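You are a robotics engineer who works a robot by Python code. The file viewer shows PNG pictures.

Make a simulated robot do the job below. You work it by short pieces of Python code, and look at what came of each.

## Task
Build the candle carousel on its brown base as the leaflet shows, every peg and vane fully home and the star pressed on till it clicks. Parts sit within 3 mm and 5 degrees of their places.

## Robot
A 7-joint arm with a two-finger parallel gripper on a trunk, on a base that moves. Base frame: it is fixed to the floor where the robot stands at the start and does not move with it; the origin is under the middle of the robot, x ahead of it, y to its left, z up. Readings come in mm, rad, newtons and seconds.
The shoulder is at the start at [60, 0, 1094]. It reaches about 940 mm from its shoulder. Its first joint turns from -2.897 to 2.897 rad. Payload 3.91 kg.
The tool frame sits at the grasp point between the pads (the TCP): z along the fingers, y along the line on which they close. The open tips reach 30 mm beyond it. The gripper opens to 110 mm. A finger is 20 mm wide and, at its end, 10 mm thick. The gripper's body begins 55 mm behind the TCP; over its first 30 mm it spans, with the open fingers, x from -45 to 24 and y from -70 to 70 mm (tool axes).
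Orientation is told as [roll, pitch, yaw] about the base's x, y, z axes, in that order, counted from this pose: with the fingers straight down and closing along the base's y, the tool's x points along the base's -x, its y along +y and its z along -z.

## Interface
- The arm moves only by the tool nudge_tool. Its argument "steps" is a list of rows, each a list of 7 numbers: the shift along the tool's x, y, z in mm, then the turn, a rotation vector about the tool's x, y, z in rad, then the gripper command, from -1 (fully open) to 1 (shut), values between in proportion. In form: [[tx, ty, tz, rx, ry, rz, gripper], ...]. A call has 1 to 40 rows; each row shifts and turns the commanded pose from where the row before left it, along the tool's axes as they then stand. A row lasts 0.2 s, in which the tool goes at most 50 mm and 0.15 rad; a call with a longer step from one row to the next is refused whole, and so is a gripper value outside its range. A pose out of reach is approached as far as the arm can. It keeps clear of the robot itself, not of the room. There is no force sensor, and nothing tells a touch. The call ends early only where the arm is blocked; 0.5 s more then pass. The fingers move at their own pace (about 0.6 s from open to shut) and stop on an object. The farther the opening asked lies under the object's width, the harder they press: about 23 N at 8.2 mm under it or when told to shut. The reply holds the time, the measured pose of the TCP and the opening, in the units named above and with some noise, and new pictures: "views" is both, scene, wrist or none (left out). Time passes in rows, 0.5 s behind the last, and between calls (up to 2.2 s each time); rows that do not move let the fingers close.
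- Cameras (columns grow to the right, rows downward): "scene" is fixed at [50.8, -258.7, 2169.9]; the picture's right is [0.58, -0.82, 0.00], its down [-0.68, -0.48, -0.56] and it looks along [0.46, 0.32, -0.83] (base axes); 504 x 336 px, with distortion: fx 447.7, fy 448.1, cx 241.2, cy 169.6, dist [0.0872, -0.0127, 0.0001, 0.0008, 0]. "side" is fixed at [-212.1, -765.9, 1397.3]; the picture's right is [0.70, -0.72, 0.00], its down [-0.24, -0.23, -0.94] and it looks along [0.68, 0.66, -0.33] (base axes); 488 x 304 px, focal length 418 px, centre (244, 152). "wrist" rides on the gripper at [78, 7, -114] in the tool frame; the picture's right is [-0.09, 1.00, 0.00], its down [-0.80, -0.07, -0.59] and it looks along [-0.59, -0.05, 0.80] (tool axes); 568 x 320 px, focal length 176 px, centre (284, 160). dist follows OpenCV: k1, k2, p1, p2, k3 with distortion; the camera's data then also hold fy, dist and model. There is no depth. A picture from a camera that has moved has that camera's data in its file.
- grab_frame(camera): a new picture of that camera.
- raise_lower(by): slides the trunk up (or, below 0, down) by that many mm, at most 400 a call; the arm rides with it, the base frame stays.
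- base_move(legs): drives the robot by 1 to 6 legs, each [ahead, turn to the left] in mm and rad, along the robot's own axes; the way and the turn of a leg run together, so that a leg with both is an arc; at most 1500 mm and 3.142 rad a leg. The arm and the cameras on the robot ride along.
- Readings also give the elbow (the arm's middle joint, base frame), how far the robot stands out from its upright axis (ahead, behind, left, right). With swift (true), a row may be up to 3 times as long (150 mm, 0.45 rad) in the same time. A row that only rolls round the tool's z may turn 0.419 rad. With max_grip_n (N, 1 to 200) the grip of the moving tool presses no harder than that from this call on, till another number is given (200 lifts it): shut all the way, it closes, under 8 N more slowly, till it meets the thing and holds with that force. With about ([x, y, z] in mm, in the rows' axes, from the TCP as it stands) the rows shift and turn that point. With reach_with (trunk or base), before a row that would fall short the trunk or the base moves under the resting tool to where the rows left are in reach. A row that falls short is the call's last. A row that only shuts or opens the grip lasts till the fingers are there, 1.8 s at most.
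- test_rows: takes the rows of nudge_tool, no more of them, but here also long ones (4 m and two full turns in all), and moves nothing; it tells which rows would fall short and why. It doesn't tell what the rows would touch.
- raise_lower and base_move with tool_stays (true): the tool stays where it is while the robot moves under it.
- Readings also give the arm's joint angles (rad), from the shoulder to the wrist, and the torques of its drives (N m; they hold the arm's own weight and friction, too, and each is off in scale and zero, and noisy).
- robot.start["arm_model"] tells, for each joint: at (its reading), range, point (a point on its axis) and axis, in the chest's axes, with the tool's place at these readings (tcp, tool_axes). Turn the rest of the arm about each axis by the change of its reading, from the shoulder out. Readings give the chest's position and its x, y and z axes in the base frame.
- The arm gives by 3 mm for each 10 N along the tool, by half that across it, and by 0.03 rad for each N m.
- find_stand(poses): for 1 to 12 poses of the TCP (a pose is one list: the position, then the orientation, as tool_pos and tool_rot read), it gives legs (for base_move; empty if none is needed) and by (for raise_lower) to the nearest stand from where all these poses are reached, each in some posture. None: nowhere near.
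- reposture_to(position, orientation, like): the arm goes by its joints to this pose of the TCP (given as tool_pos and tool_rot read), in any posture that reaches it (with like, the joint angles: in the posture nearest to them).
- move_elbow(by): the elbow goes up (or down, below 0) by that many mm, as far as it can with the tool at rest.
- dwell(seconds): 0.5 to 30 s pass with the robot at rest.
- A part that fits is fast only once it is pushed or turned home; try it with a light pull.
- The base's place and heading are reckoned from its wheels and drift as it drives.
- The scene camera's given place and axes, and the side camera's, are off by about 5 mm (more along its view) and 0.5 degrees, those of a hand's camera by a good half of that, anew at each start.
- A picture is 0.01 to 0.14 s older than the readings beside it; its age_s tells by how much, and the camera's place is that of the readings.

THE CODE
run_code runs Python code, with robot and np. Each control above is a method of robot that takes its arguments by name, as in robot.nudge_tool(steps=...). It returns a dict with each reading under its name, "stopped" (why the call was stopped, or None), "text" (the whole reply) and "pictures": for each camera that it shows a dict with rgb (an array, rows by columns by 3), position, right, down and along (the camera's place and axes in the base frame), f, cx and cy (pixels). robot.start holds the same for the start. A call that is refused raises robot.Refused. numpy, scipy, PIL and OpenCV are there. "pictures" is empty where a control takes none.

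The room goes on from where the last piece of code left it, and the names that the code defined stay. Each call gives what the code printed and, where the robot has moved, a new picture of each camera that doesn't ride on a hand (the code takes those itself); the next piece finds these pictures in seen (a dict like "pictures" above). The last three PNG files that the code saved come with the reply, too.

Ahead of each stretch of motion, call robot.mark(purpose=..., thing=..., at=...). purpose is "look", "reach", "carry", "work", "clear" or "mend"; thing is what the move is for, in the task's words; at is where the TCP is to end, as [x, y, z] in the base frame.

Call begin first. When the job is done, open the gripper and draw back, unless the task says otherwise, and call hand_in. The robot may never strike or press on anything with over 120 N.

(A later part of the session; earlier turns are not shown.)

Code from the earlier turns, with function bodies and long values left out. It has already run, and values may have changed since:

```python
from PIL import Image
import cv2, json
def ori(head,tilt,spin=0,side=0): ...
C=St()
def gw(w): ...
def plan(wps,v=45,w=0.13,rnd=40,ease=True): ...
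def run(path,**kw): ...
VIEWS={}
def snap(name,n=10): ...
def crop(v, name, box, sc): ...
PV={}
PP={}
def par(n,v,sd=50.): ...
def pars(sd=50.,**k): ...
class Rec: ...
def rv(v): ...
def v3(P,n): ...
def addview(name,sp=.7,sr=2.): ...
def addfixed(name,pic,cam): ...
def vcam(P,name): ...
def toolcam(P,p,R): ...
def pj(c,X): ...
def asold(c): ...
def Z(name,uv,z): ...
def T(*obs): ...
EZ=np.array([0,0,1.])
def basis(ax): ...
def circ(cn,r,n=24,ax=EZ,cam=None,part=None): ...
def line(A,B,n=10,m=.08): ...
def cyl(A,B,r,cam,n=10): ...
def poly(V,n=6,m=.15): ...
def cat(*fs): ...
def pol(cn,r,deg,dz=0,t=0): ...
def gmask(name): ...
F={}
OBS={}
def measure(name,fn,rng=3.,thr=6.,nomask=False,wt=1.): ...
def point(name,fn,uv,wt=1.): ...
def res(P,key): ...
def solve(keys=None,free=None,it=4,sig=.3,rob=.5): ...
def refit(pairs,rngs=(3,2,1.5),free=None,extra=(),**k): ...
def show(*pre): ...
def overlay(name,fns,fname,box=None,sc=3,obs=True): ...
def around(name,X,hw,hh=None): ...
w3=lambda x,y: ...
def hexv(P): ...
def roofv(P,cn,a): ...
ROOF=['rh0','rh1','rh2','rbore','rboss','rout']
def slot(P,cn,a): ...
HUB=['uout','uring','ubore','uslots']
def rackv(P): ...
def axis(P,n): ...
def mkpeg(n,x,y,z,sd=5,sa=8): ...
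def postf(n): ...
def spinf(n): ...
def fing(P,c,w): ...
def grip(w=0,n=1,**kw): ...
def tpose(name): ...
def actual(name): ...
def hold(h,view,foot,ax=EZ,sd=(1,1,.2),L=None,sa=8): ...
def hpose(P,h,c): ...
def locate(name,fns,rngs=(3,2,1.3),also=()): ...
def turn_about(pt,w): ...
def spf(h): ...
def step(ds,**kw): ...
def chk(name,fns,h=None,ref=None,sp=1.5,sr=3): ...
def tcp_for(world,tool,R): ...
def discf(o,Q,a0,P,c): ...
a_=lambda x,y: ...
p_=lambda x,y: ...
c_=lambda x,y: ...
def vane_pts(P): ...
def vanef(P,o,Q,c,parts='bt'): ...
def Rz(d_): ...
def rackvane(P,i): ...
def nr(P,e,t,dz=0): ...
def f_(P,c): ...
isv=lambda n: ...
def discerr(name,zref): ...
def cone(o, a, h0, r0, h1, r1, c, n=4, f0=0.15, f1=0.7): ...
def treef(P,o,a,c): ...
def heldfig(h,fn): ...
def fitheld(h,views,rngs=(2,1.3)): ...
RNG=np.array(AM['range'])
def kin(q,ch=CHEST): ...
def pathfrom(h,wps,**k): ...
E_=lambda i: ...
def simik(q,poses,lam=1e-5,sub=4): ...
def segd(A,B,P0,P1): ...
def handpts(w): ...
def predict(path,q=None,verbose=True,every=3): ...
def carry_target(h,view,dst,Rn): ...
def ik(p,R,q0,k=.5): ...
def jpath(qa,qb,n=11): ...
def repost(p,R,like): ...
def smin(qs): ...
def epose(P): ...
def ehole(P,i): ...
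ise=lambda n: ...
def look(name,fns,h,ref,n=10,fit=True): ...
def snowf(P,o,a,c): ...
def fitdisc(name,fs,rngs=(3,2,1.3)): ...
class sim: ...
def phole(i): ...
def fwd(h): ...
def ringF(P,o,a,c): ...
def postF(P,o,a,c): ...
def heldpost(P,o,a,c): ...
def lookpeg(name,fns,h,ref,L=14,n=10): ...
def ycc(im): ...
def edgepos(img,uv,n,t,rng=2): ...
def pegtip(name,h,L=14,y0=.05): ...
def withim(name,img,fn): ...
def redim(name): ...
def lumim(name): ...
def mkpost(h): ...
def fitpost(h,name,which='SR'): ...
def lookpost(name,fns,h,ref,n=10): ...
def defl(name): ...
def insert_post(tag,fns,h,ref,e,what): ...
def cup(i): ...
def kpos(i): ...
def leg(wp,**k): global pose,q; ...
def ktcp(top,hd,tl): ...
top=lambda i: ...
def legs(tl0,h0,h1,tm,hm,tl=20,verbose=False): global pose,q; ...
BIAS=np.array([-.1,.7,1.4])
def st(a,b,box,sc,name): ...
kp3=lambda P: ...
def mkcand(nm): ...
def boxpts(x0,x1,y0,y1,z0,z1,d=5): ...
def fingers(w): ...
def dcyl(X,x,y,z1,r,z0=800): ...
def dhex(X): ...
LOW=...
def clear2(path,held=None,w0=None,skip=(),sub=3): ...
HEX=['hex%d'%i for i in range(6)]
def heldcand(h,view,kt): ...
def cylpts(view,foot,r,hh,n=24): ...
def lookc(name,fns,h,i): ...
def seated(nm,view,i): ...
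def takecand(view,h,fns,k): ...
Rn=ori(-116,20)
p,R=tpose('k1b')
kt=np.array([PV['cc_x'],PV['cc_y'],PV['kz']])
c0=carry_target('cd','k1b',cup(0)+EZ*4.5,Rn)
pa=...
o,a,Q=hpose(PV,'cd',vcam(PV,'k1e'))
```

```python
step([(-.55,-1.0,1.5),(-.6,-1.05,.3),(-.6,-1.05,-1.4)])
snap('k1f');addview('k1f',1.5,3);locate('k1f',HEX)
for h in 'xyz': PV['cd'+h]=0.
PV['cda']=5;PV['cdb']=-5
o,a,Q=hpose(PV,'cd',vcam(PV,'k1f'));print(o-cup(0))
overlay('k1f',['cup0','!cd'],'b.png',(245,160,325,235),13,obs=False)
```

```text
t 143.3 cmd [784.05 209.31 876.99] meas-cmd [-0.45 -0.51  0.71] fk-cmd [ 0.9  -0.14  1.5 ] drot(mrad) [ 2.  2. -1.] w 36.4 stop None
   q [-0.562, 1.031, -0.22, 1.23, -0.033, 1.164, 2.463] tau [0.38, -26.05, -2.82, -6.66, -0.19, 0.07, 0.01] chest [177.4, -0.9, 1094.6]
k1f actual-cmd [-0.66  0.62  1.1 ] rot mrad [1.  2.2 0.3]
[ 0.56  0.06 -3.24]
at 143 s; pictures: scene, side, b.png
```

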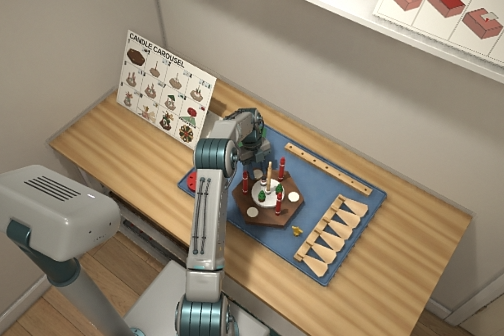

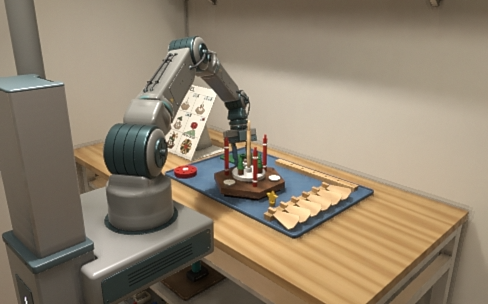

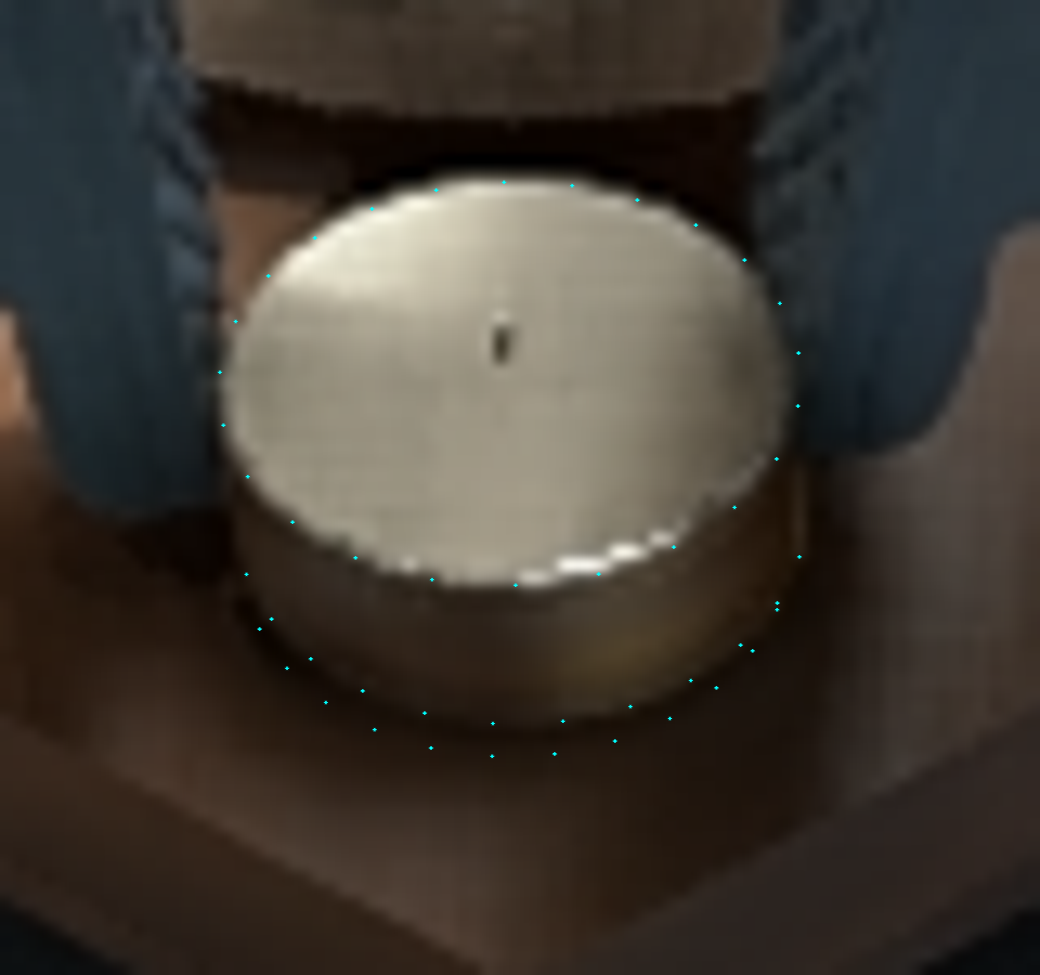

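```python
step([(-.2,0,-2.2),(-.2,0,-4.0)])
snap('k1g');addview('k1g',1.5,3);locate('k1g',HEX)
o,a,Q=hpose(PV,'cd',vcam(PV,'k1g'));print(o-cup(0))
if (o-cup(0))[2]<-5.5:
    robot.mark(purpose='clear',thing='candle',at=[float(x) for x in C.p+EZ*35-fwd(-116)*25])
    grip(54)
    snap('k1h');addview('k1h',1.5,3);locate('k1h',HEX);seated('ks0','k1h',0)
    overlay('k1h',['cup0','ks0']+HEX,'b.png',(150,110,420,280),6)
```

```text
t 143.8 cmd [783.85 209.31 872.99] meas-cmd [ 0.55 -0.01  3.61] fk-cmd [ 0.34 -0.01  1.7 ] drot(mrad) [ 2.  2. -1.] w 36.4 stop None
   q [-0.562, 1.037, -0.22, 1.23, -0.031, 1.159, 2.464] tau [-0.22, -23.69, -2.76, -6.3, -0.07, -0.21, 0.07] chest [177.0, -0.8, 1094.6]
k1g actual-cmd [-0.98  0.57  2.41] rot mrad [0.6 2.  0. ]
[ 0.06  0.01 -5.93]
t 144.4 cmd [783.85 209.31 872.99] meas-cmd [-0.25 -0.71  1.41] fk-cmd [0.29 1.12 0.91] drot(mrad) [ 2.  2. -1.] w 54.2 stop None
   q [-0.564, 1.038, -0.22, 1.23, -0.031, 1.157, 2.464] tau [-0.13, -25.63, -2.65, -6.59, -0.11, 0.17, 0.03] chest [177.2, -0.8, 1094.5]
k1h actual-cmd [-0.92  0.71  1.23] rot mrad [0.7 1.  0.7]
candle top minus seated [-0.47 -0.94  0.31]
at 144 s; pictures: scene, side, b.png
```

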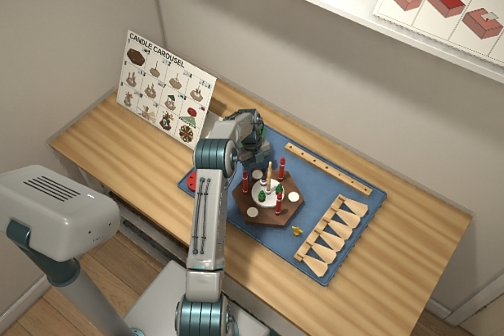

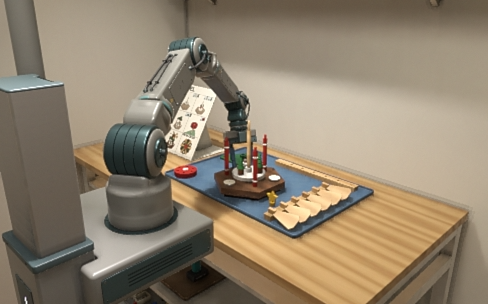

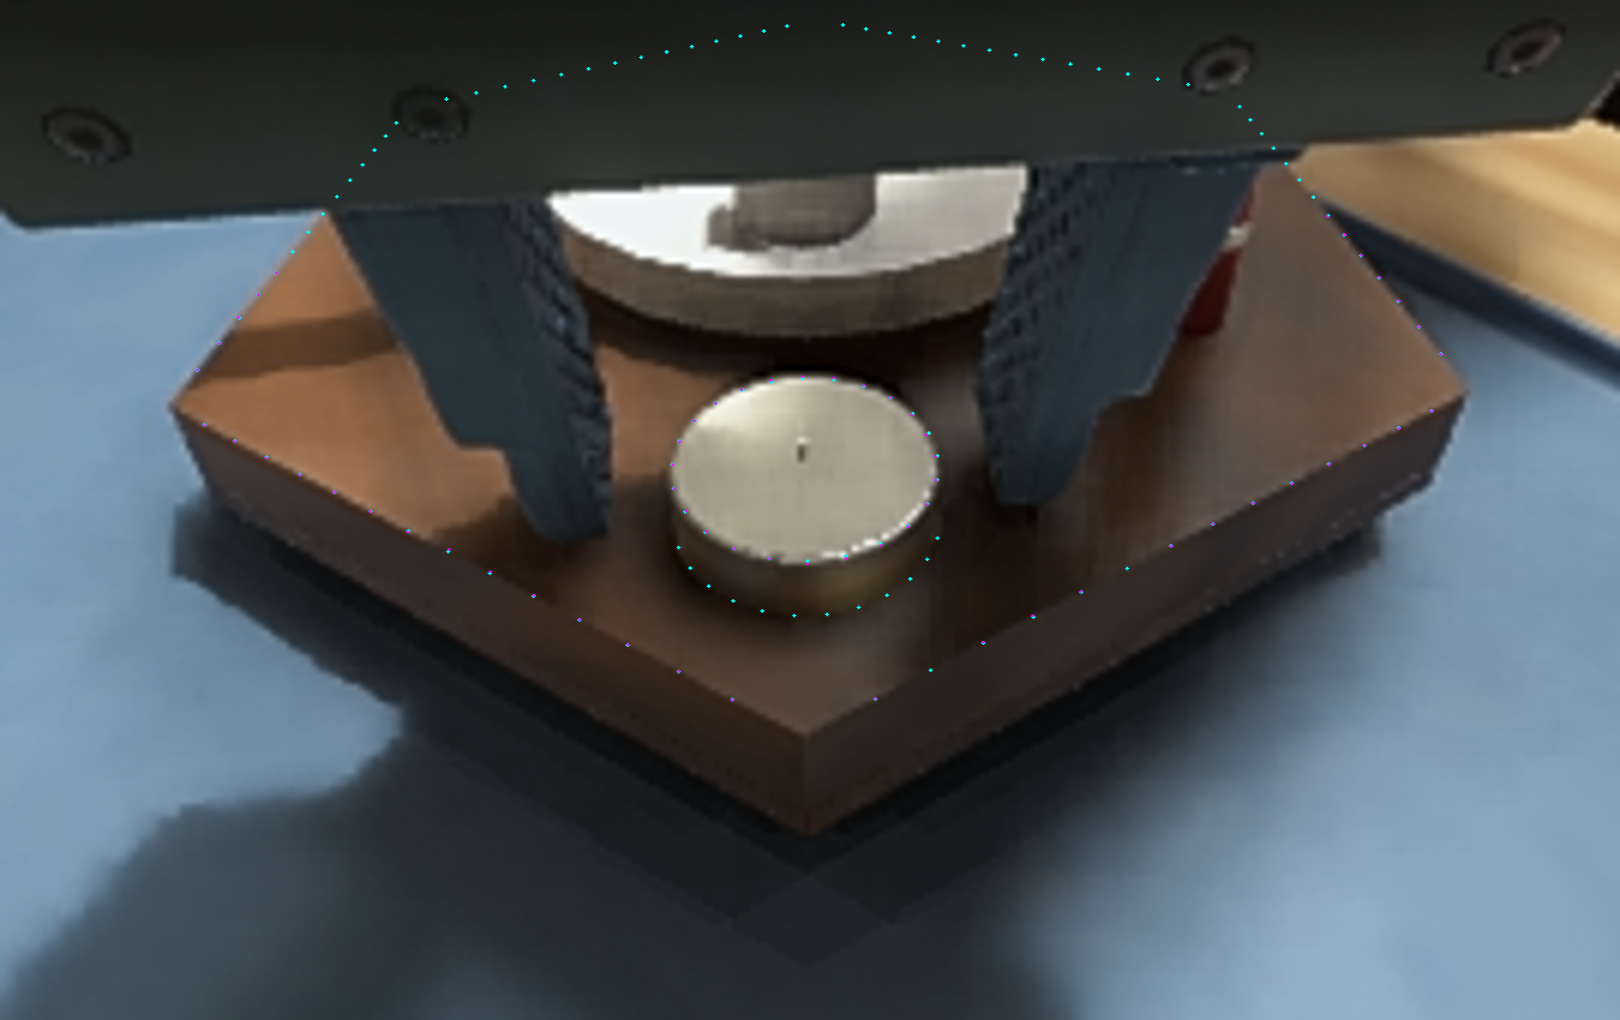

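```python
def pax(P,i): 
    n='P%d'%i;a=np.array([P[n+'a']*1e-3,P[n+'b']*1e-3,1.]);return np.array([P[n+'x'],P[n+'y'],P['bz']+P[n+'z']]),a/np.linalg.norm(a)
for i in range(3):
    n='P%d'%i;par(n+'x',phole(i)[0],.5);par(n+'y',phole(i)[1],.5);par(n+'z',0.2,.4);par(n+'a',0,1.5);par(n+'b',0,1.5)
    def mk(i):
        n='P%d'%i
        F[n+'lo']=lambda P,c:(lambda o,a:cat(circ(o+a*P['qa0'],P['qrr'],11,a,c,(-60,60)),circ(o+a*P['qa1'],P['qrr'],11,a,c,(-60,60))))(*pax(P,i))
        F[n+'hi']=lambda P,c:(lambda o,a:cat(circ(o+a*P['qb0'],P['qrr'],11,a,c,(-60,60)),circ(o+a*P['qb1'],P['qrr'],11,a,c,(-60,60))))(*pax(P,i))
        F[n+'s0']=lambda P,c:(lambda o,a:cyl(o+a*2,o+a*16,P['qR2'],c,8))(*pax(P,i))
        F[n+'s1']=lambda P,c:(lambda o,a:cyl(o+a*25,o+a*45,P['qR2'],c,10))(*pax(P,i))
        F[n+'s2']=lambda P,c:(lambda o,a:cyl(o+a*48,o+a*93,P['qR2'],c,16))(*pax(P,i))
        F[n+'ft']=lambda P,c:(lambda o,a:circ(o,P['qR2'],11,a,c,(-70,70)))(*pax(P,i))
    mk(i)
def tile(items,fname,hw=22,sc=8,cols=4):
    ims=[]
    for nm,X,fs in items:
        overlay(nm,fs,'t.png',around(nm,X,hw),sc);ims.append(Image.open('t.png').convert('RGB').copy())
    w=max(i.width for i in ims);h=max(i.height for i in ims)
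    W=Image.new('RGB',(w*min(cols,len(ims)),h*((len(ims)+cols-1)//cols)))
    for j,im in enumerate(ims): W.paste(im,((j%cols)*w,(j//cols)*h))
    W.save(fname)
    import os;os.remove('t.png')
items=[('k0d',1),('k0d',2),('k2c',2),('k2c',0),('k1c',0),('k1c',1),('k1b',0),('q0f',2)]
tile([(v_,phole(i)+EZ*20,['P%d%s'%(i,s) for s in('lo','s0','s1','ft')]) for v_,i in items],'a.png',26,8)
```

```text
at 144 s; pictures: a.png
```

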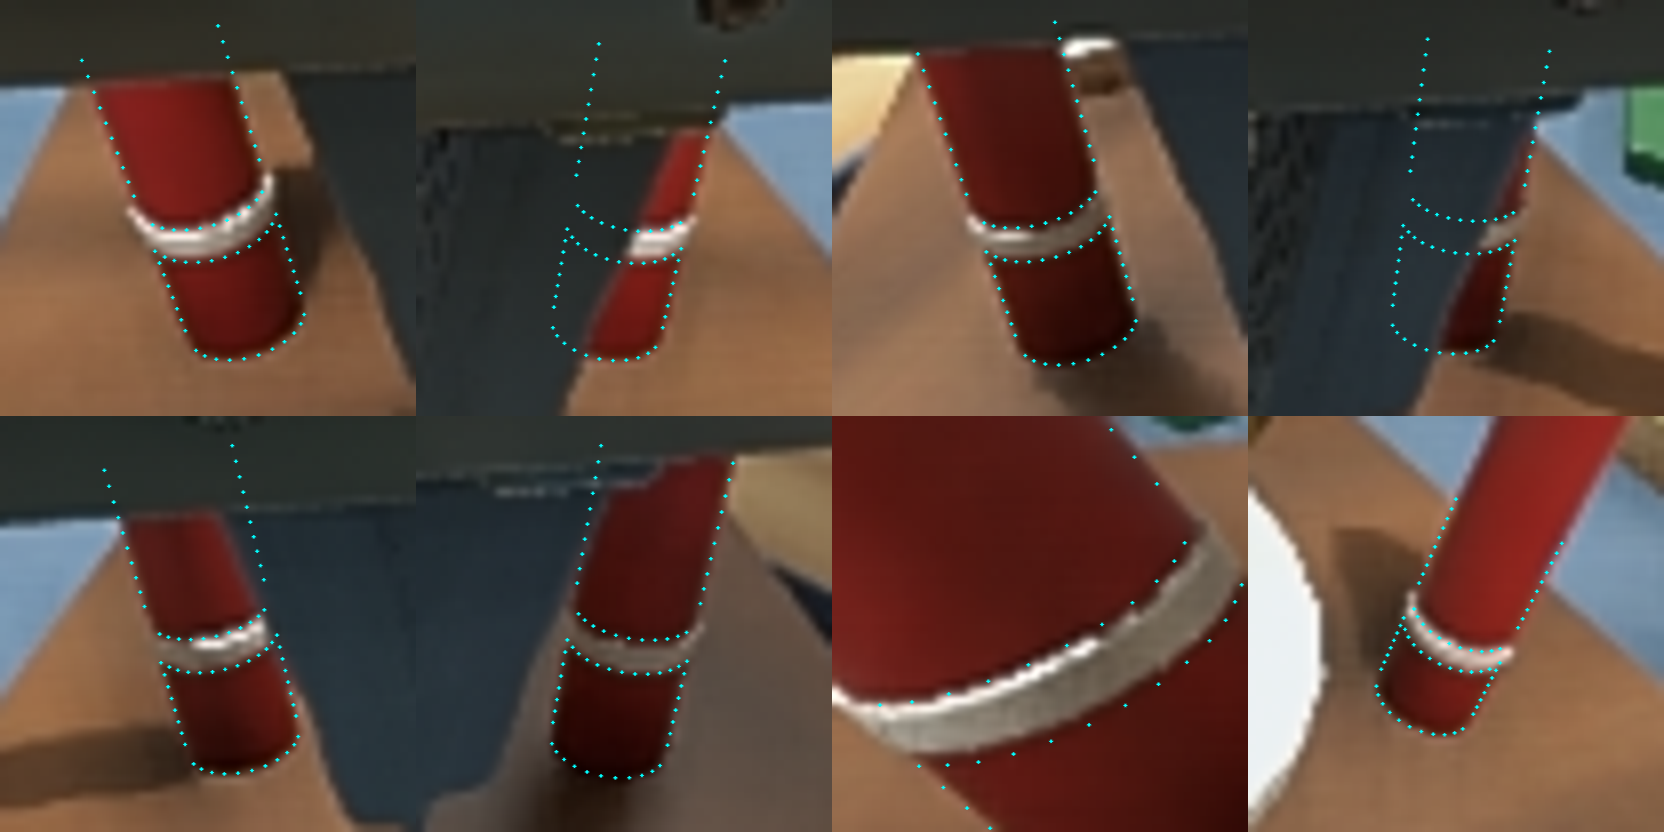

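```python
def mpost(view,i,which,rg=1.3):
    ks=[]
    for s in which:
        f='P%d%s'%(i,s)
        withim(view,(lumim if s in('lo','hi') else redim)(view),lambda:measure(view,f,rg));ks.append((view,f))
    return ks
sets={1:[(v_,('lo','s0','s1')) for v_ in('k0d','k0e','k0f','k0g')]+[(v_,('lo','s0')) for v_ in('k1c','k1d','k1e','k1f','k1g')],
      2:[(v_,('lo','s0','s1')) for v_ in('k2c','k2d','k2e','k2f')]+[(v_,('lo','s0','s1','s2','hi')) for v_ in('q0c','q0d','q0e','q0f')],
      0:[(v_,('lo','s0')) for v_ in('k1c','k1d','k1e','k1f','k1g')]+[(v_,('lo','s0')) for v_ in('k2c','k2d','k2e')]}
for it in range(2):
    KP=[k for i,l in sets.items() for v_,w_ in l for k in mpost(v_,i,w_,1.5 if it==0 else 1.2)]
    print(solve(KP,lambda n:(n[0]=='P' and len(n)==3 and n[2] in 'xyz') or n in('qR2','qrr'),it=3))
for i in range(3): print(i,pax(PV,i)[0]-phole(i))
print(PV['qR2'],PV['qrr'])
# roof reach
def rtcp(c,hd,tl,h=2.5): return tcp_for(np.array(c)-fwd(hd)*6+EZ*h,(10,0,30),ori(hd,tl))
rc=np.array([PV['rx'],PV['ry'],PV['rz']])
for hd in(0,-30,-60):
  for tl in(0,8,15):
    t=rtcp(rc,hd,tl)
    pa=plan([(C.p+EZ*35-fwd(-116)*25,),((850,290,910),ori((hd-116)/2,(tl+20)/2),44),(t+EZ*35,ori(hd,tl)),(t,)],v=[20,45,40,16],rnd=[15,30,15,0])
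    qs=simik(C.last['joint angles'],[(a,b) for a,b,_ in pa]);print(hd,tl,qs[-1].round(2),round(smin(qs),3),np.linalg.norm(kin(qs[-1])[0]-t).round(1), np.min(np.array(qs)[:,3]).round(2))
print(RNG)
```

```text
(731, 0.244)
(737, 0.25)
0 [ 0.27 -0.04  0.2 ]
1 [0.45 0.31 0.04]
2 [-0.24 -0.52  0.23]
7.48620245521302 7.275592114799151
0 0 [-0.44  1.59  0.28  0.09 -0.28  1.47  0.46] 0.011 13.6 -0.09
0 8 [-0.39  1.34  0.26  0.64 -0.36  1.07  0.59] 0.062 0.0 0.64
0 15 [-0.4   1.23  0.22  0.88 -0.44  0.84  0.71] 0.095 0.0 0.88
-30 0 [-0.37  1.15  0.16  1.   -0.17  1.    1.06] 0.027 67.9 -0.33
-30 8 [-0.46  1.4   0.12  0.48 -0.25  1.2   1.08] 0.04 0.0 0.48
-30 15 [-0.5   1.31  0.06  0.69 -0.33  1.03  1.19] 0.069 0.0 0.69
-60 0 [-0.43  1.4   0.07  0.47 -0.07  1.27  1.51] 0.009 15.3 0.12
-60 8 [-0.49  1.9  -0.   -0.57 -0.13  1.8   1.51] 0.008 61.9 -0.57
-60 15 [-0.53  1.66 -0.07 -0.05 -0.19  1.53  1.59] 0.002 13.2 -0.05
[[-2.86  2.86]
 [-1.47  2.06]
 [-2.57  2.57]
 [ 0.03  2.57]
 [-2.86  2.86]
 [-2.01  2.01]
 [-3.    3.  ]]
at 144 s; pictures: none, as the robot has not moved
```

```python
LOW['c0']=(*cup(0)[:2],852,19);LOW.pop('k1',None)
Rr=ori(-1.9,15)
t=rtcp(rc,-1.9,15)-BIAS
pa=plan([(C.p+EZ*35-fwd(-116)*25,),((862,290,905),ori(-50,17),44),(t+EZ*32,Rr),(t,)],v=[20,45,40,14],rnd=[15,30,15,0])
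qs=predict(pa);clear2(pa,skip=('roof',));print(t)
dstR=np.array([734.5,132.0,969.5])
with sim(t,Rr):
    tr=t-rc+dstR
    pb=plan([(t+np.array([-10,-10,200]),),(tr+EZ*88+np.array([60,70,0]),),(tr+EZ*82,),(tr,)],v=[40,45,30,10],rnd=[60,30,0,0])
    qs2=predict(pb,qs[-1]);clear2(pb,w0=25,skip=('roof',));print(np.array(qs2)[::2].round(2),smin(qs2))
```

```text
rows 21 end q [-0.4   1.23  0.21  0.88 -0.43  0.85  0.74] elbow [ 575.  153. 1187.] 
 margin [2.28 0.83 2.34 0.84 2.43 0.74 0.53] max step [0.03 0.03 0.04 0.05 0.04 0.05 0.13] 
 clear(arm,hand) {'spindle': (72, 67), 'tree1': (150, 78), 'snow': (144, 48), 'tree2': (169, 84), 'P0': (113, 33), 'P2': (156, 143), 'P1': (79, 19)}
clear {'fing/base': np.float64(1.2), 'fing/c0': np.float64(6.5), 'fing/mat': np.float64(8.5), 'body/P1': np.float64(16.0), 'fing/disc': np.float64(19.0), 'fing/snow': np.float64(28.4), 'body/P0': np.float64(29.6)}
[900.37 323.58 847.25]
rows 21 end q [-0.09  0.43  0.24  1.95 -0.36  0.55  0.63] elbow [ 427.   27. 1424.] 
 margin [2.46 0.86 2.26 0.61 2.43 0.94 2.26] max step [0.06 0.13 0.01 0.19 0.02 0.07 0.04] 
 clear(arm,hand) {'spindle': (80, 19), 'tree1': (162, 124), 'snow': (158, 125), 'tree2': (179, 133), 'P0': (133, 100), 'P2': (165, 72), 'P1': (92, 72)}
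clear {'fing/spindle': np.float64(5.6), 'fing/mat': np.float64(14.4), 'body/spindle': np.float64(17.2)}
[[-0.4   1.2   0.22  0.9  -0.43  0.87  0.74]
 [-0.38  1.07  0.24  0.93 -0.41  0.96  0.72]
 [-0.37  0.95  0.26  0.94 -0.39  1.07  0.69]
 [-0.28  0.71  0.28  1.26 -0.37  0.99  0.68]
 [-0.17  0.49  0.29  1.57 -0.33  0.88  0.63]
 [-0.08  0.37  0.3   1.77 -0.29  0.79  0.57]
 [-0.05  0.32  0.3   1.88 -0.28  0.73  0.54]
 [-0.06  0.35  0.29  1.9  -0.3   0.68  0.56]
 [-0.07  0.38  0.27  1.92 -0.32  0.63  0.59]
 [-0.08  0.41  0.26  1.94 -0.35  0.58  0.61]
 [-0.09  0.43  0.24  1.95 -0.36  0.55  0.63]] 0.09706666235377728
at 144 s; pictures: none, as the robot has not moved
```

```python
robot.mark(purpose='reach',thing='green roof',at=[float(x) for x in t])
run(pa)
snap('ra');addview('ra',1.5,3)
pr,_=locate('ra',ROOF+['hex0'])
overlay('ra',ROOF+HEX,'a.png',(0,60,568,320),3)
p,R=tpose('ra');print('boss top in tool',R.T@(rc+EZ*15.8-p))
```

```text
t 149.1 cmd [900.37 323.58 847.25] meas-cmd [ 1.13 -0.48  2.15] fk-cmd [ 0.65 -0.42  0.85] drot(mrad) [ 3.  2. -1.] w 44.2 stop None
   q [-0.415, 1.229, 0.183, 0.873, -0.394, 0.846, 0.726] tau [-0.56, -27.64, 0.45, -8.15, -0.03, -0.36, 0.09] chest [177.3, -0.7, 1094.6]
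ra actual-cmd [0.08 0.82 1.34] rot mrad [ 2.7 -1.3  0.4]
boss top in tool [ 0.94 -0.18 18.6 ]
at 149 s; pictures: scene, side, a.png
```

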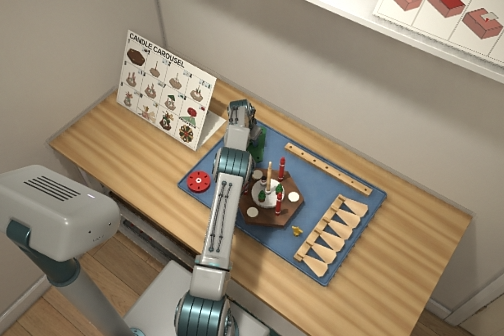

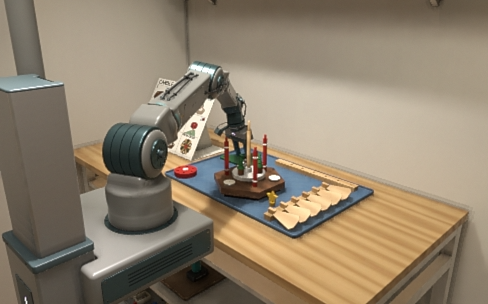

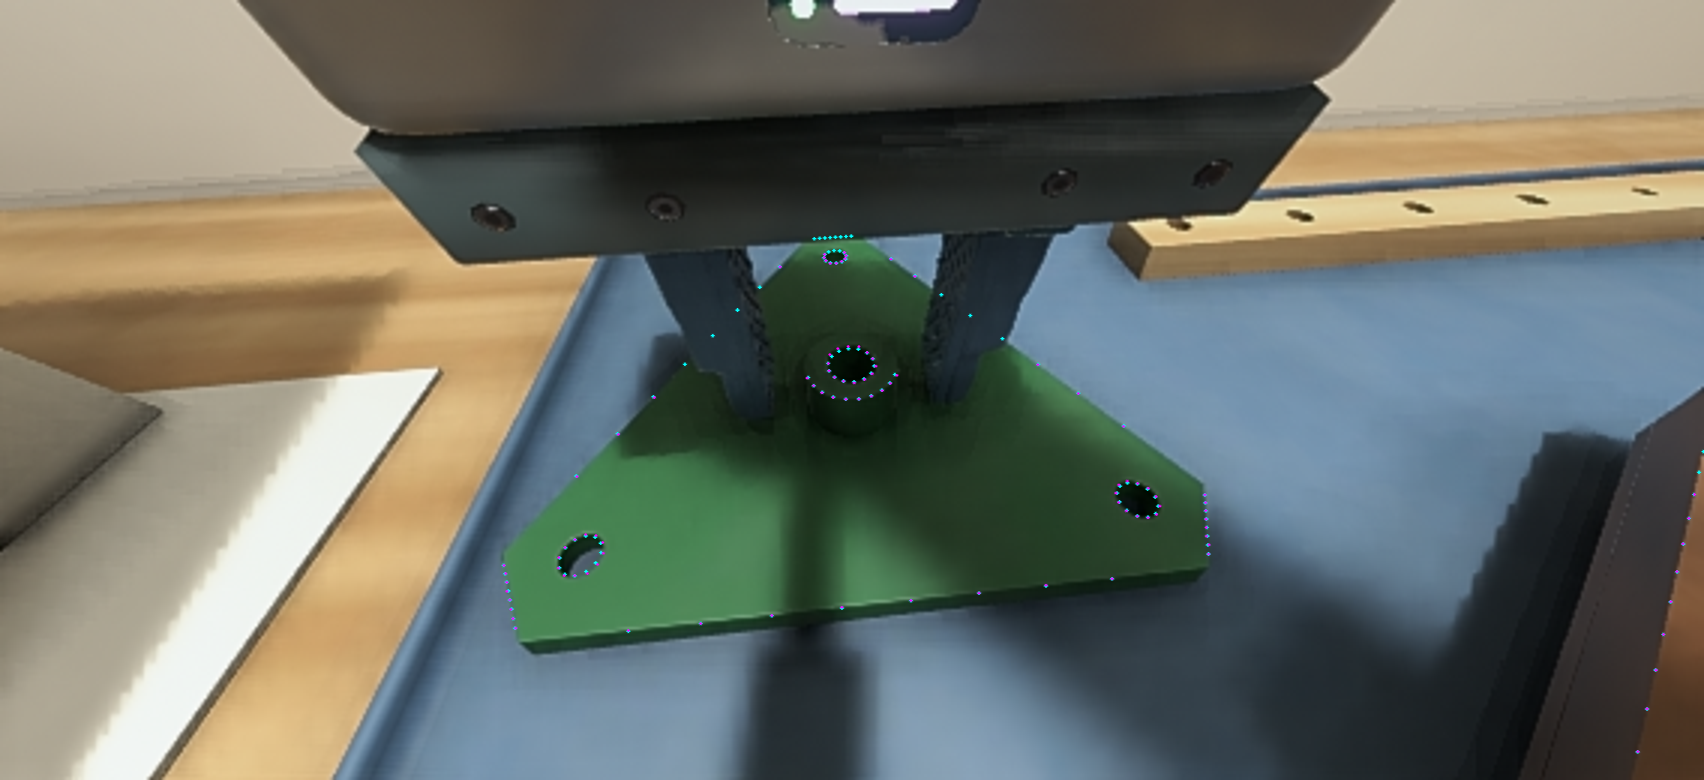

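```python
grip(0)
snap('rb',16);addview('rb',1.5,3);locate('rb',ROOF+['hex0'])
hold('ro','rb',rc,sd=(1,1,.6),sa=12)
par('rpr',PV['bpr'],.3)
def roofpts(P,o,Q):
    a0=P['ra']
    L=lambda r,ang,z=0,w=0:o+Q@pol(np.zeros(3),r,ang,z,w)
    return a0,L
def mkroof(h):
    def holes(P,c):
        o,a,Q=hpose(P,h,c);a0,L=roofpts(P,o,Q)
        return cat(*[circ(L(P['rpr'],a0+120*i),P['rhr'],16,a) for i in range(3)])
    def boss(P,c):
        o,a,Q=hpose(P,h,c)
        return cat(circ(o+a*P['rbh'],P['rbi'],16,a),circ(o+a*P['rbh'],P['rbr'],10,a,c,(-60,60)))
    def out(P,c):
        o,a,Q=hpose(P,h,c);a0,L=roofpts(P,o,Q)
        V=[L(P['rR'],a0+120*i,0,sg*P['rw']) for i in range(3) for sg in(-1,1)]
        return cat(line(V[1],V[2],24),line(V[2],V[3],6),line(V[3],V[4],24),line(V[4],V[5],6),line(V[5],V[0],24))
    F['!'+h+'H']=holes;F['!'+h+'B']=boss;F['!'+h+'O']=out
mkroof('ro');RO=['!roH','!roB','!roO']
print(refit([('rb',f) for f in RO],(2,1.3),free=lambda n:n.startswith('ro') and len(n)==3));show('ro')
overlay('rb',RO,'a.png',(155,130,415,285),7)
```

```text
t 149.6 cmd [900.37 323.58 847.25] meas-cmd [-0.67  0.22  1.65] fk-cmd [-0.63  0.77  0.68] drot(mrad) [ 1.  2. -2.] w 25.1 stop None
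   q [-0.417, 1.227, 0.183, 0.878, -0.396, 0.843, 0.728] tau [-0.03, -28.16, 0.37, -7.77, -0.06, -0.28, 0.07] chest [177.2, -0.7, 1094.6]
rb actual-cmd [0.06 0.61 0.95] rot mrad [ 0.3  0.4 -1.4]
(145, 0.263)
rox=-0.02(0.05) roy=0.04(0.07) roz=-0.01(0.07) roa=1.32(1.19) rob=2.47(2.17) roc=-1.67(1.20)
at 150 s; pictures: scene, side, a.png
```

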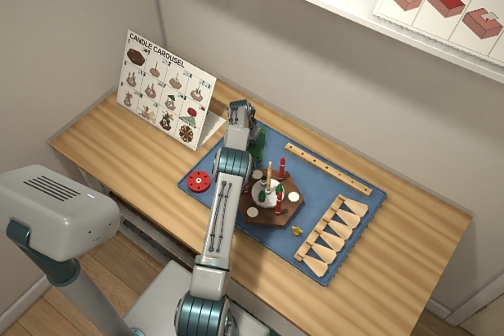

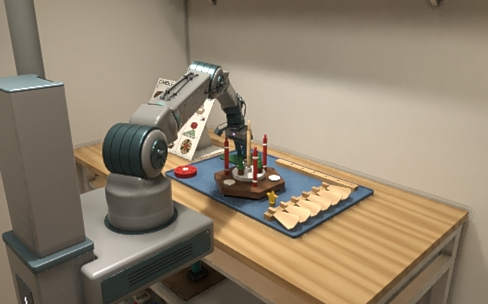

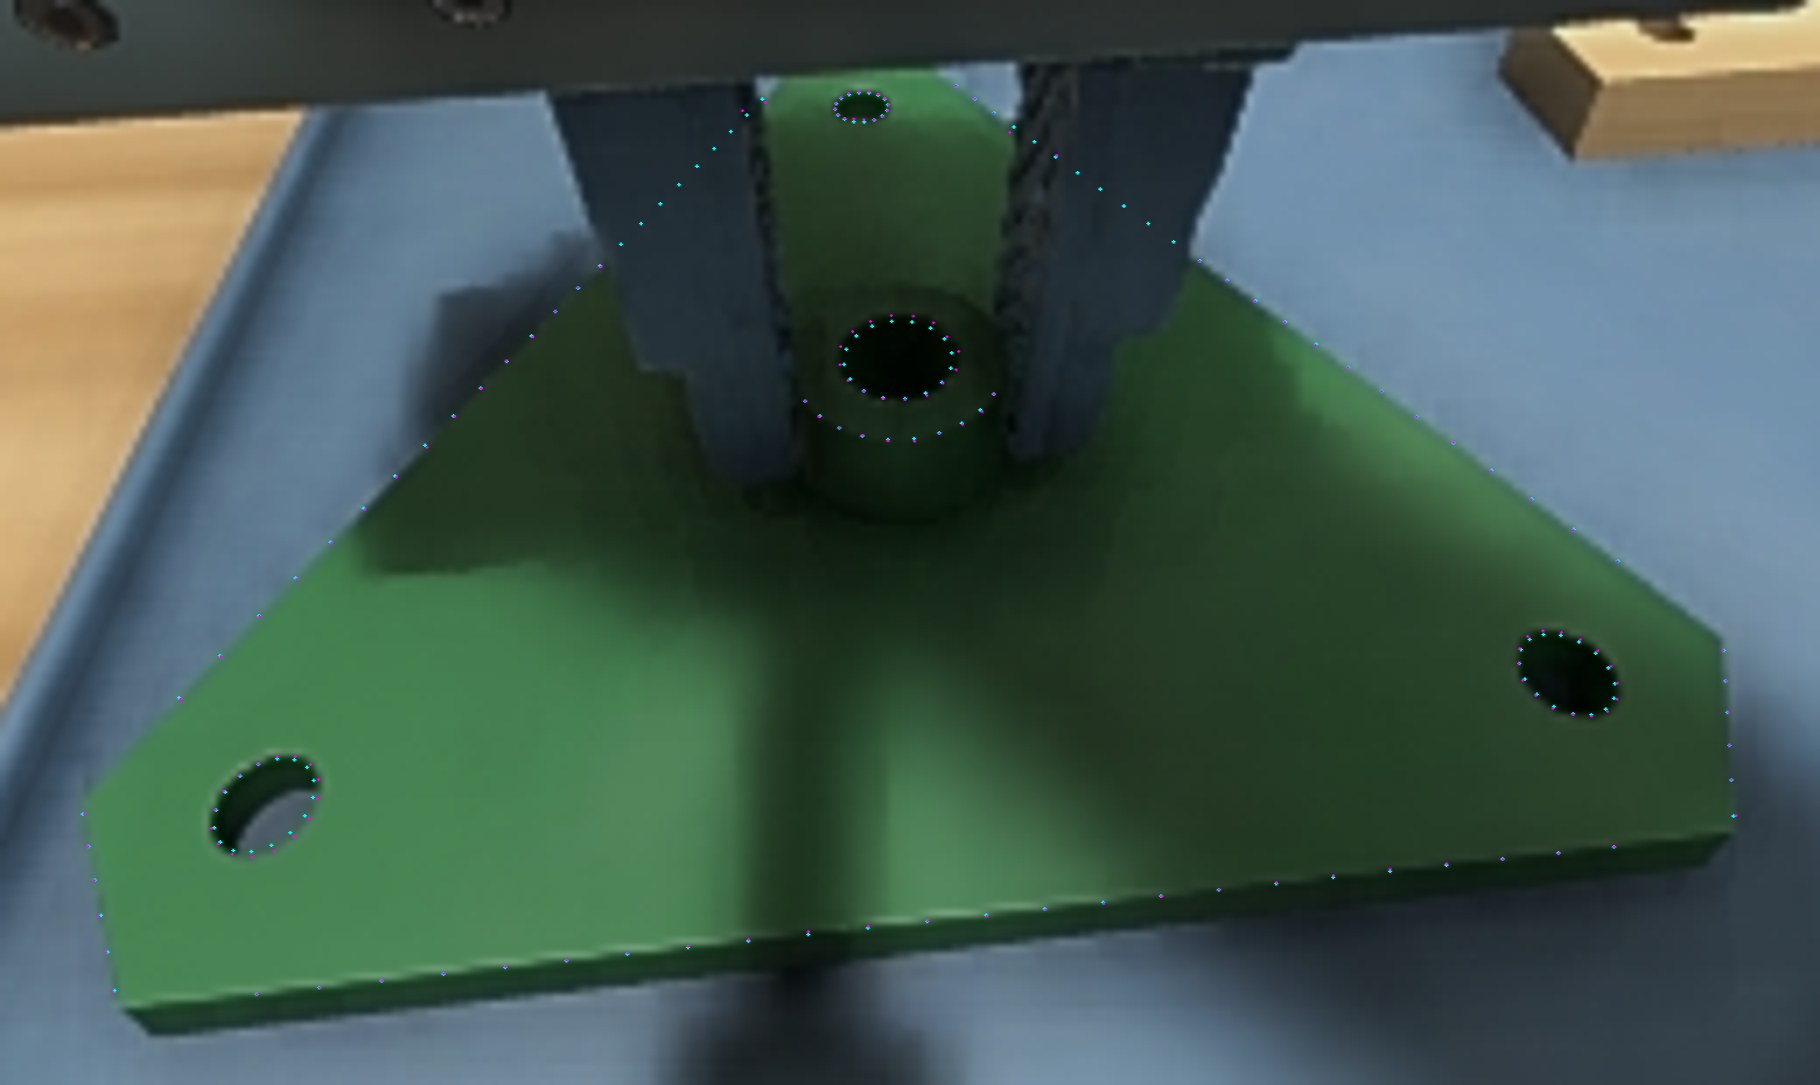

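```python
PP['rhr']=(4.8,1.);PP['rbi']=(6.8,1.)
print(refit([('rb',f) for f in RO],(1.5,1.3),free=lambda n:(n.startswith('ro') and len(n)==3) or n in('rhr','rbi','rbr')));show('ro');print(PV['rhr'],PV['rbi'],PV['rbr'])
c=vcam(PV,'rb');o,a,Q=hpose(PV,'ro',c)
V=[o+Q@pol(np.zeros(3),PV['rR'],PV['ra']+120*i,0,sg*PV['rw']) for i in range(3) for sg in(-1,1)]
X=np.vstack([np.linspace(V[i],V[(i+1)%6],30) for i in range(6)])-EZ*7.4
X=np.vstack([X,o+(X-o)*[.6,.6,1]]);HR=(X-c['p'])@c['R']
tr=carry_target('ro','rb',np.array([734.6,132.15,1040.3+7.4+5]),Rr)
pb=plan([(C.p+np.array([-8,-8,215]),),(tr+np.array([50,55,10]),),(tr+EZ*5,),(tr,)],v=[40,45,25,8],rnd=[70,30,4,0])
print(tr);predict(pb);clear2(pb,HR,25,skip=('roof',))
```

```text
(145, 0.191)
rox=0.01(0.04) roy=-0.05(0.06) roz=-0.03(0.06) roa=1.35(1.17) rob=0.79(1.90) roc=0.07(1.09)
4.973604323205536 7.054927634016832 12.775522772781283
[ 730.74  131.55 1084.94]
rows 14 end q [-0.08  0.31  0.26  1.86 -0.25  0.75  0.51] elbow [ 386.   21. 1445.] 
 margin [2.45 0.86 2.3  0.7  2.47 0.92 2.28] max step [0.05 0.13 0.01 0.19 0.02 0.07 0.03] 
 clear(arm,hand) {'spindle': (81, 97), 'tree1': (163, 183), 'snow': (158, 125), 'tree2': (180, 172), 'P0': (134, 121), 'P2': (167, 155), 'P1': (93, 125)}
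clear {'held/mat': np.float64(4.7), 'held/spindle': np.float64(8.7), 'fing/spindle': np.float64(14.2), 'fing/mat': np.float64(14.3)}
at 150 s; pictures: none, as the robot has not moved
```

```python
robot.mark(purpose='carry',thing='green roof',at=[float(x) for x in tr-EZ*83])
run(pb)
snap('rc',16);addview('rc',1.5,3)
overlay('rc',RO+HEX+['ks1','P1hi','P2hi','P1lo','P2lo']+HUB,'a.png',(0,60,568,320),3,obs=False)
```

```text
t 152.8 cmd [ 730.74  131.55 1084.94] meas-cmd [0.96 0.15 1.66] fk-cmd [-0.31 -0.43  0.78] drot(mrad) [ 3.  2. -1.] w 25.1 stop None
   q [-0.068, 0.307, 0.269, 1.857, -0.244, 0.754, 0.51] tau [-0.67, -15.67, 0.05, -8.84, -0.06, -0.29, 0.08] chest [176.4, -0.0, 1093.0]
at 153 s; pictures: scene, side, a.png
```

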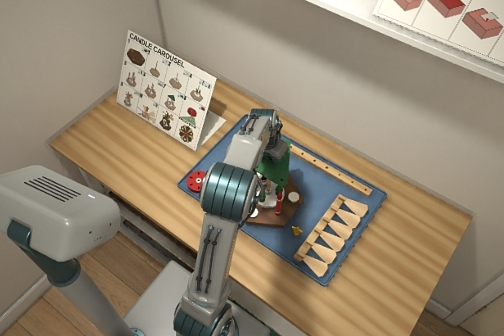

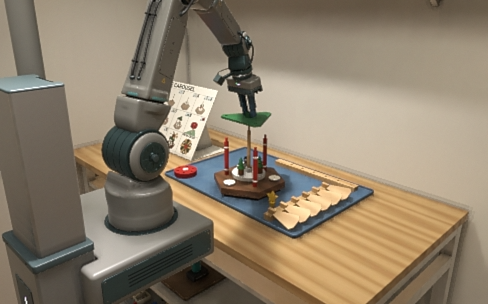

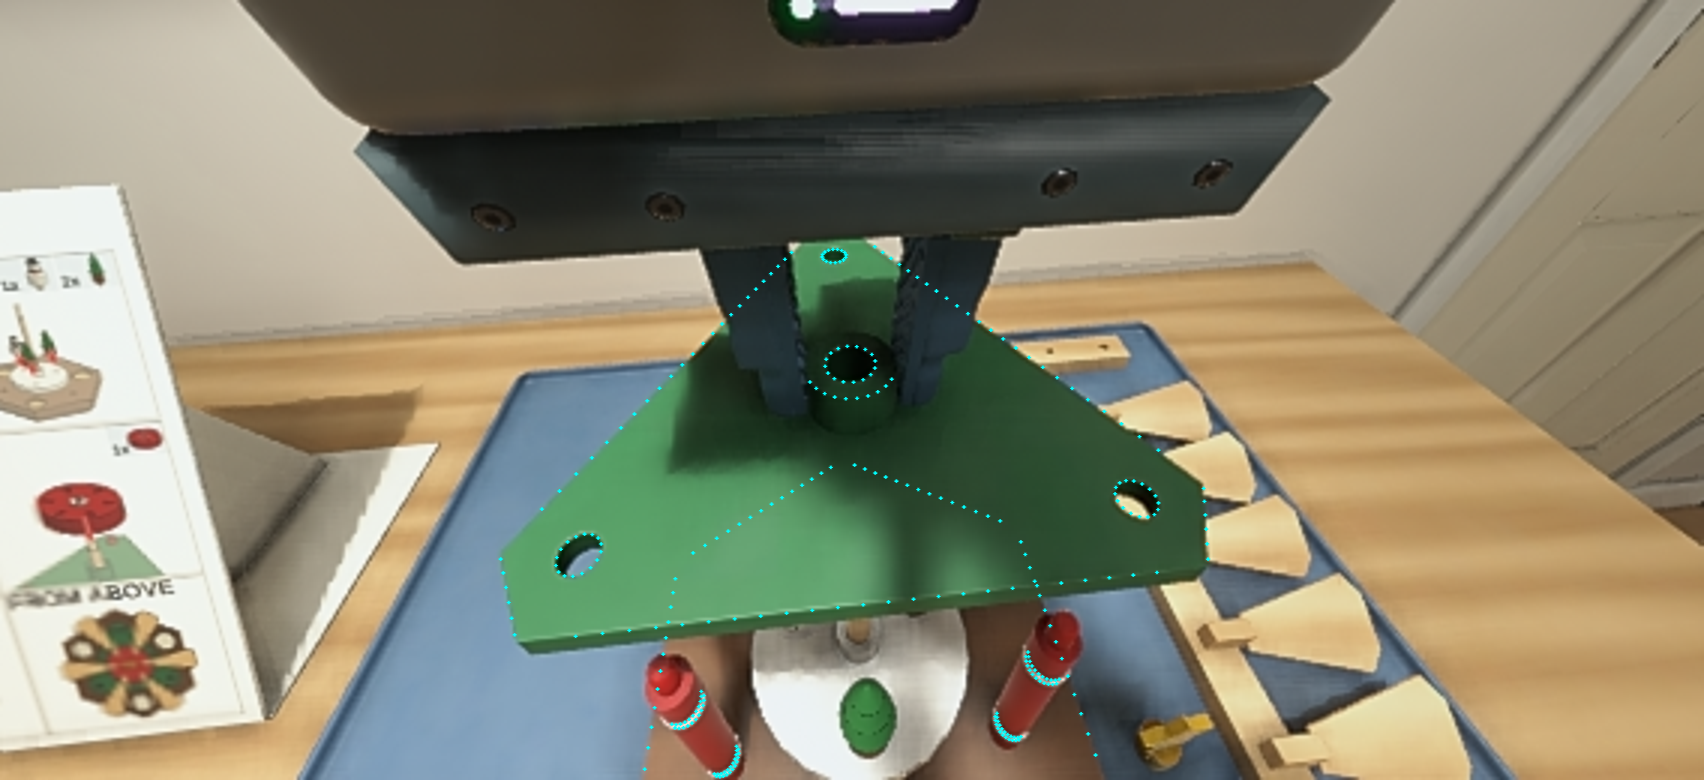

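```python
def roofmask(view,h='ro',pad=2):
    c=vcam(PV,view);o,a,Q=hpose(PV,h,c)
    V=np.array([o+Q@pol(np.zeros(3),PV['rR'],PV['ra']+120*i,0,sg*PV['rw'])-a*dz for i in range(3) for sg in(-1,1) for dz in(0,7.5)])
    uv=pj(c,V);m=np.zeros((320,568),np.uint8)
    cv2.fillConvexPoly(m,cv2.convexHull(np.round(uv).astype(np.int32)),1)
    return cv2.dilate(m,np.ones((2*pad+1,)*2,np.uint8))>0
print(type(OBS[('rb','!roH')]), {k:(np.shape(v)) for k,v in OBS[('rb','!roH')].items()} if isinstance(OBS[('rb','!roH')],dict) else [np.shape(x) for x in OBS[('rb','!roH')]])
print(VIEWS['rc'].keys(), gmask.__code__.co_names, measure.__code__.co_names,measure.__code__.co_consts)
overlay('rc',RO+HEX+['ks1','P1hi','P2hi','P1lo','P2lo','rack','vb1','vb2','vt1','vt2'],'a.png',(195,245,445,320),7,obs=False)
crop(VIEWS['rc'],'b.png',(195,245,445,320),7)
```

```text
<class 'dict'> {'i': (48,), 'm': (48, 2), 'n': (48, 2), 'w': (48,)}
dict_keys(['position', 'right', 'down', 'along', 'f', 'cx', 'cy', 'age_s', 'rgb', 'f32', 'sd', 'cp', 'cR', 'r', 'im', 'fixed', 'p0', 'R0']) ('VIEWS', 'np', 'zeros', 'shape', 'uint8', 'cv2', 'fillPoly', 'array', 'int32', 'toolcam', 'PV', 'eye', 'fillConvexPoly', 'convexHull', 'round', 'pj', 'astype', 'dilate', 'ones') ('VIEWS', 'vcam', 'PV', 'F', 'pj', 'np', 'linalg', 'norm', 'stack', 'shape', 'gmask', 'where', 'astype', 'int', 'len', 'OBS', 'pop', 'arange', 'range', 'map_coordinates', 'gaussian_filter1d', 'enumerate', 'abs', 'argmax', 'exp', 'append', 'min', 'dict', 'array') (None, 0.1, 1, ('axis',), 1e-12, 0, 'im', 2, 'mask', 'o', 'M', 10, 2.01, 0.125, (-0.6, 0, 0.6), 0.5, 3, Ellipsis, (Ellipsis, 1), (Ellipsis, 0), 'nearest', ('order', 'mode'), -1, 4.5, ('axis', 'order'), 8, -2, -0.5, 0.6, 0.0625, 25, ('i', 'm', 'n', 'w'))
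at 153 s; pictures: a.png, b.png
```

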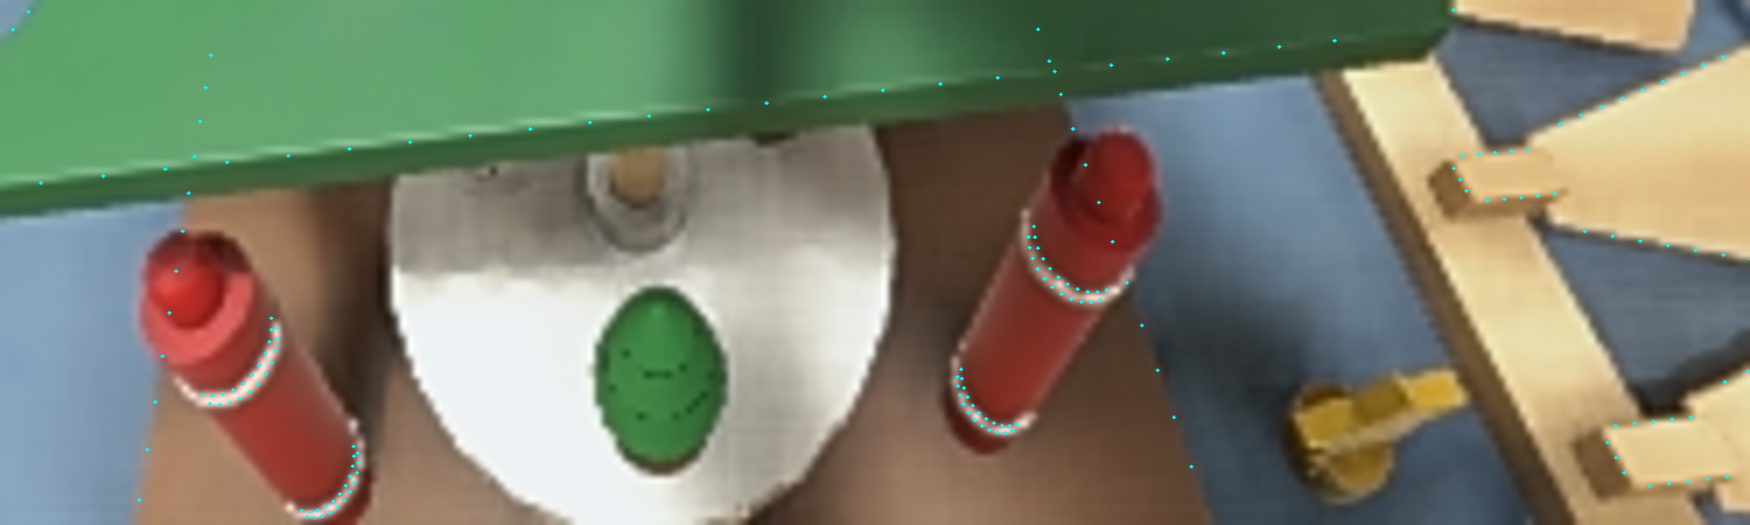

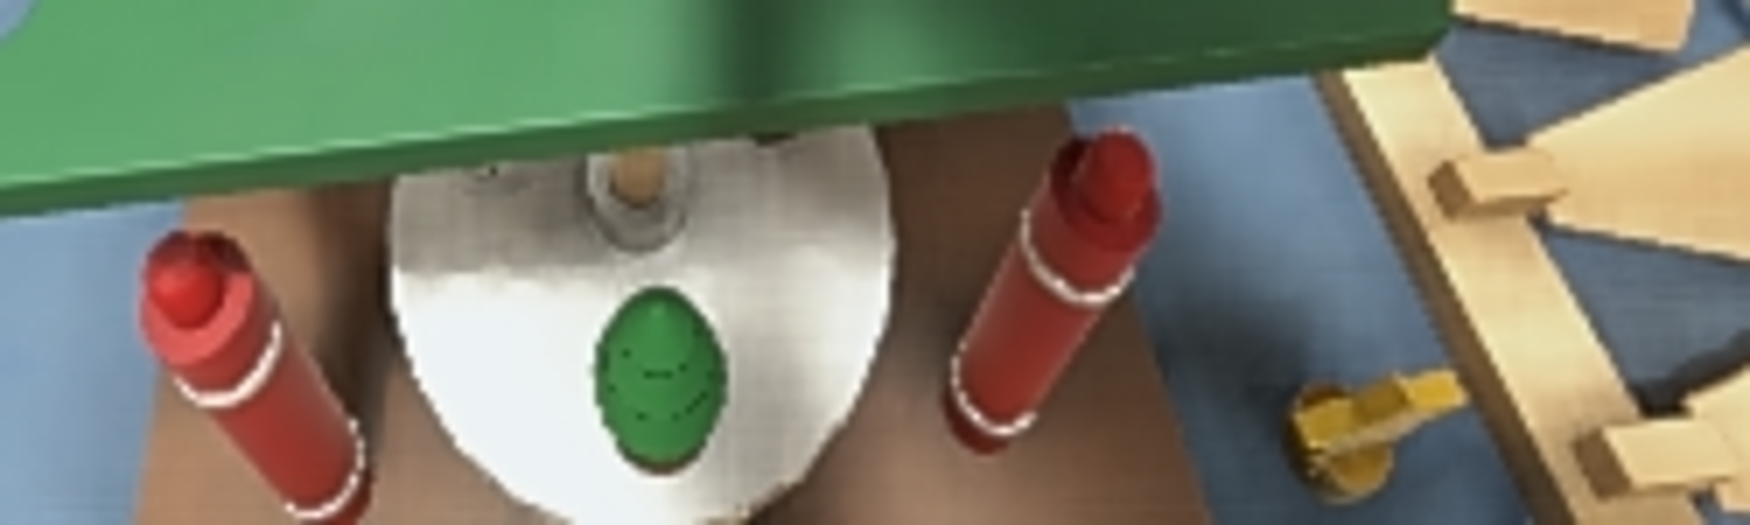

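```python
def dropmask(key,m):
    if key not in OBS: return False
    o=OBS[key];u=np.clip(np.round(o['m']).astype(int),0,[567,319]);k=~m[u[:,1],u[:,0]]
    if k.sum()==0: OBS.pop(key);return False
    for a in o: o[a]=o[a][k]
    return True
def locate2(view,fns,mask=None,rngs=(2.5,1.5,1.2),free=None):
    for rg in rngs:
        ks=[]
        for f in fns:
            if f[0]=='P' and f[2:] in('lo','hi'): withim(view,lumim(view),lambda:measure(view,f,min(rg,1.3)))
            elif f[0]=='P': withim(view,redim(view),lambda:measure(view,f,rg))
            else: measure(view,f,rg)
            if (view,f) in OBS and (mask is None or dropmask((view,f),mask)): ks.append((view,f))
        out=solve(ks,lambda n:n.startswith(view+'.') or (free is not None and free(n)),it=3)
    print(out);actual(view);return ks
for i in range(3):
    def mk(i):
        F['P%ds3'%i]=lambda P,c:(lambda o,a:cyl(o+a*105,o+a*118,P['qR2'],c,8))(*pax(P,i))
    mk(i)
PF=lambda ii,ss=('s1','s2','s3','hi'):['P%d%s'%(i,s) for i in ii for s in ss]
VANES=['vb%d'%i for i in range(6)]+['vt%d'%i for i in range(6)]
m=roofmask('rc')
krc=locate2('rc',PF((1,2))+['hex1','hex4','rack']+VANES,m)
print(refit([('rc',f) for f in RO],(1.5,1.2),free=lambda n:(n.startswith('ro') and len(n)==3)));show('ro')
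def roofrep(view):
    o,a,Q=hpose(PV,'ro',vcam(PV,view))
    print('roof top centre',o,'minus spindle',(o-[734.6,132.15,0])[:2],'axis',a*1e3)
    E=[]
    for i in range(3):
        hh=o+Q@pol(np.zeros(3),PV['rpr'],PV['ra']+120*i)-a*7.4;po,pa_=pax(PV,i);tp=po+pa_*133
        E.append(hh-tp);print(' hole',i,'bottom minus peg tip',hh-tp)
    E=np.array(E);r=np.array([phole(i)-v3(PV,'b') for i in range(3)])
    yaw=np.mean(np.cross(r,E)[:,2])/78**2;print(' mean',E.mean(0),'yaw mrad',round(yaw*1e3,1));return E.mean(0),yaw,a
roofrep('rc')
overlay('rc',[k[1] for k in krc],'a.png',(195,215,500,320),6)
```

```text
(330, 0.23)
rc actual-cmd [ 0.76 -0.68  2.24] rot mrad [ 7.1  2.9 -1.2]
(137, 0.255)
rox=-0.03(0.04) roy=-0.06(0.07) roz=-0.11(0.06) roa=1.58(1.17) rob=-0.30(2.05) roc=-0.98(1.16)
roof top centre [ 735.32  131.   1053.44] minus spindle [ 0.72 -1.15] axis [  4.08  -7.15 999.97]
 hole 0 bottom minus peg tip [ 0.58 -0.9  69.92]
 hole 1 bottom minus peg tip [ 0.44 -1.2  71.06]
 hole 2 bottom minus peg tip [ 1.06 -0.37 69.92]
 mean [ 0.7  -0.82 70.3 ] yaw mrad 1.7
at 153 s; pictures: a.png
```

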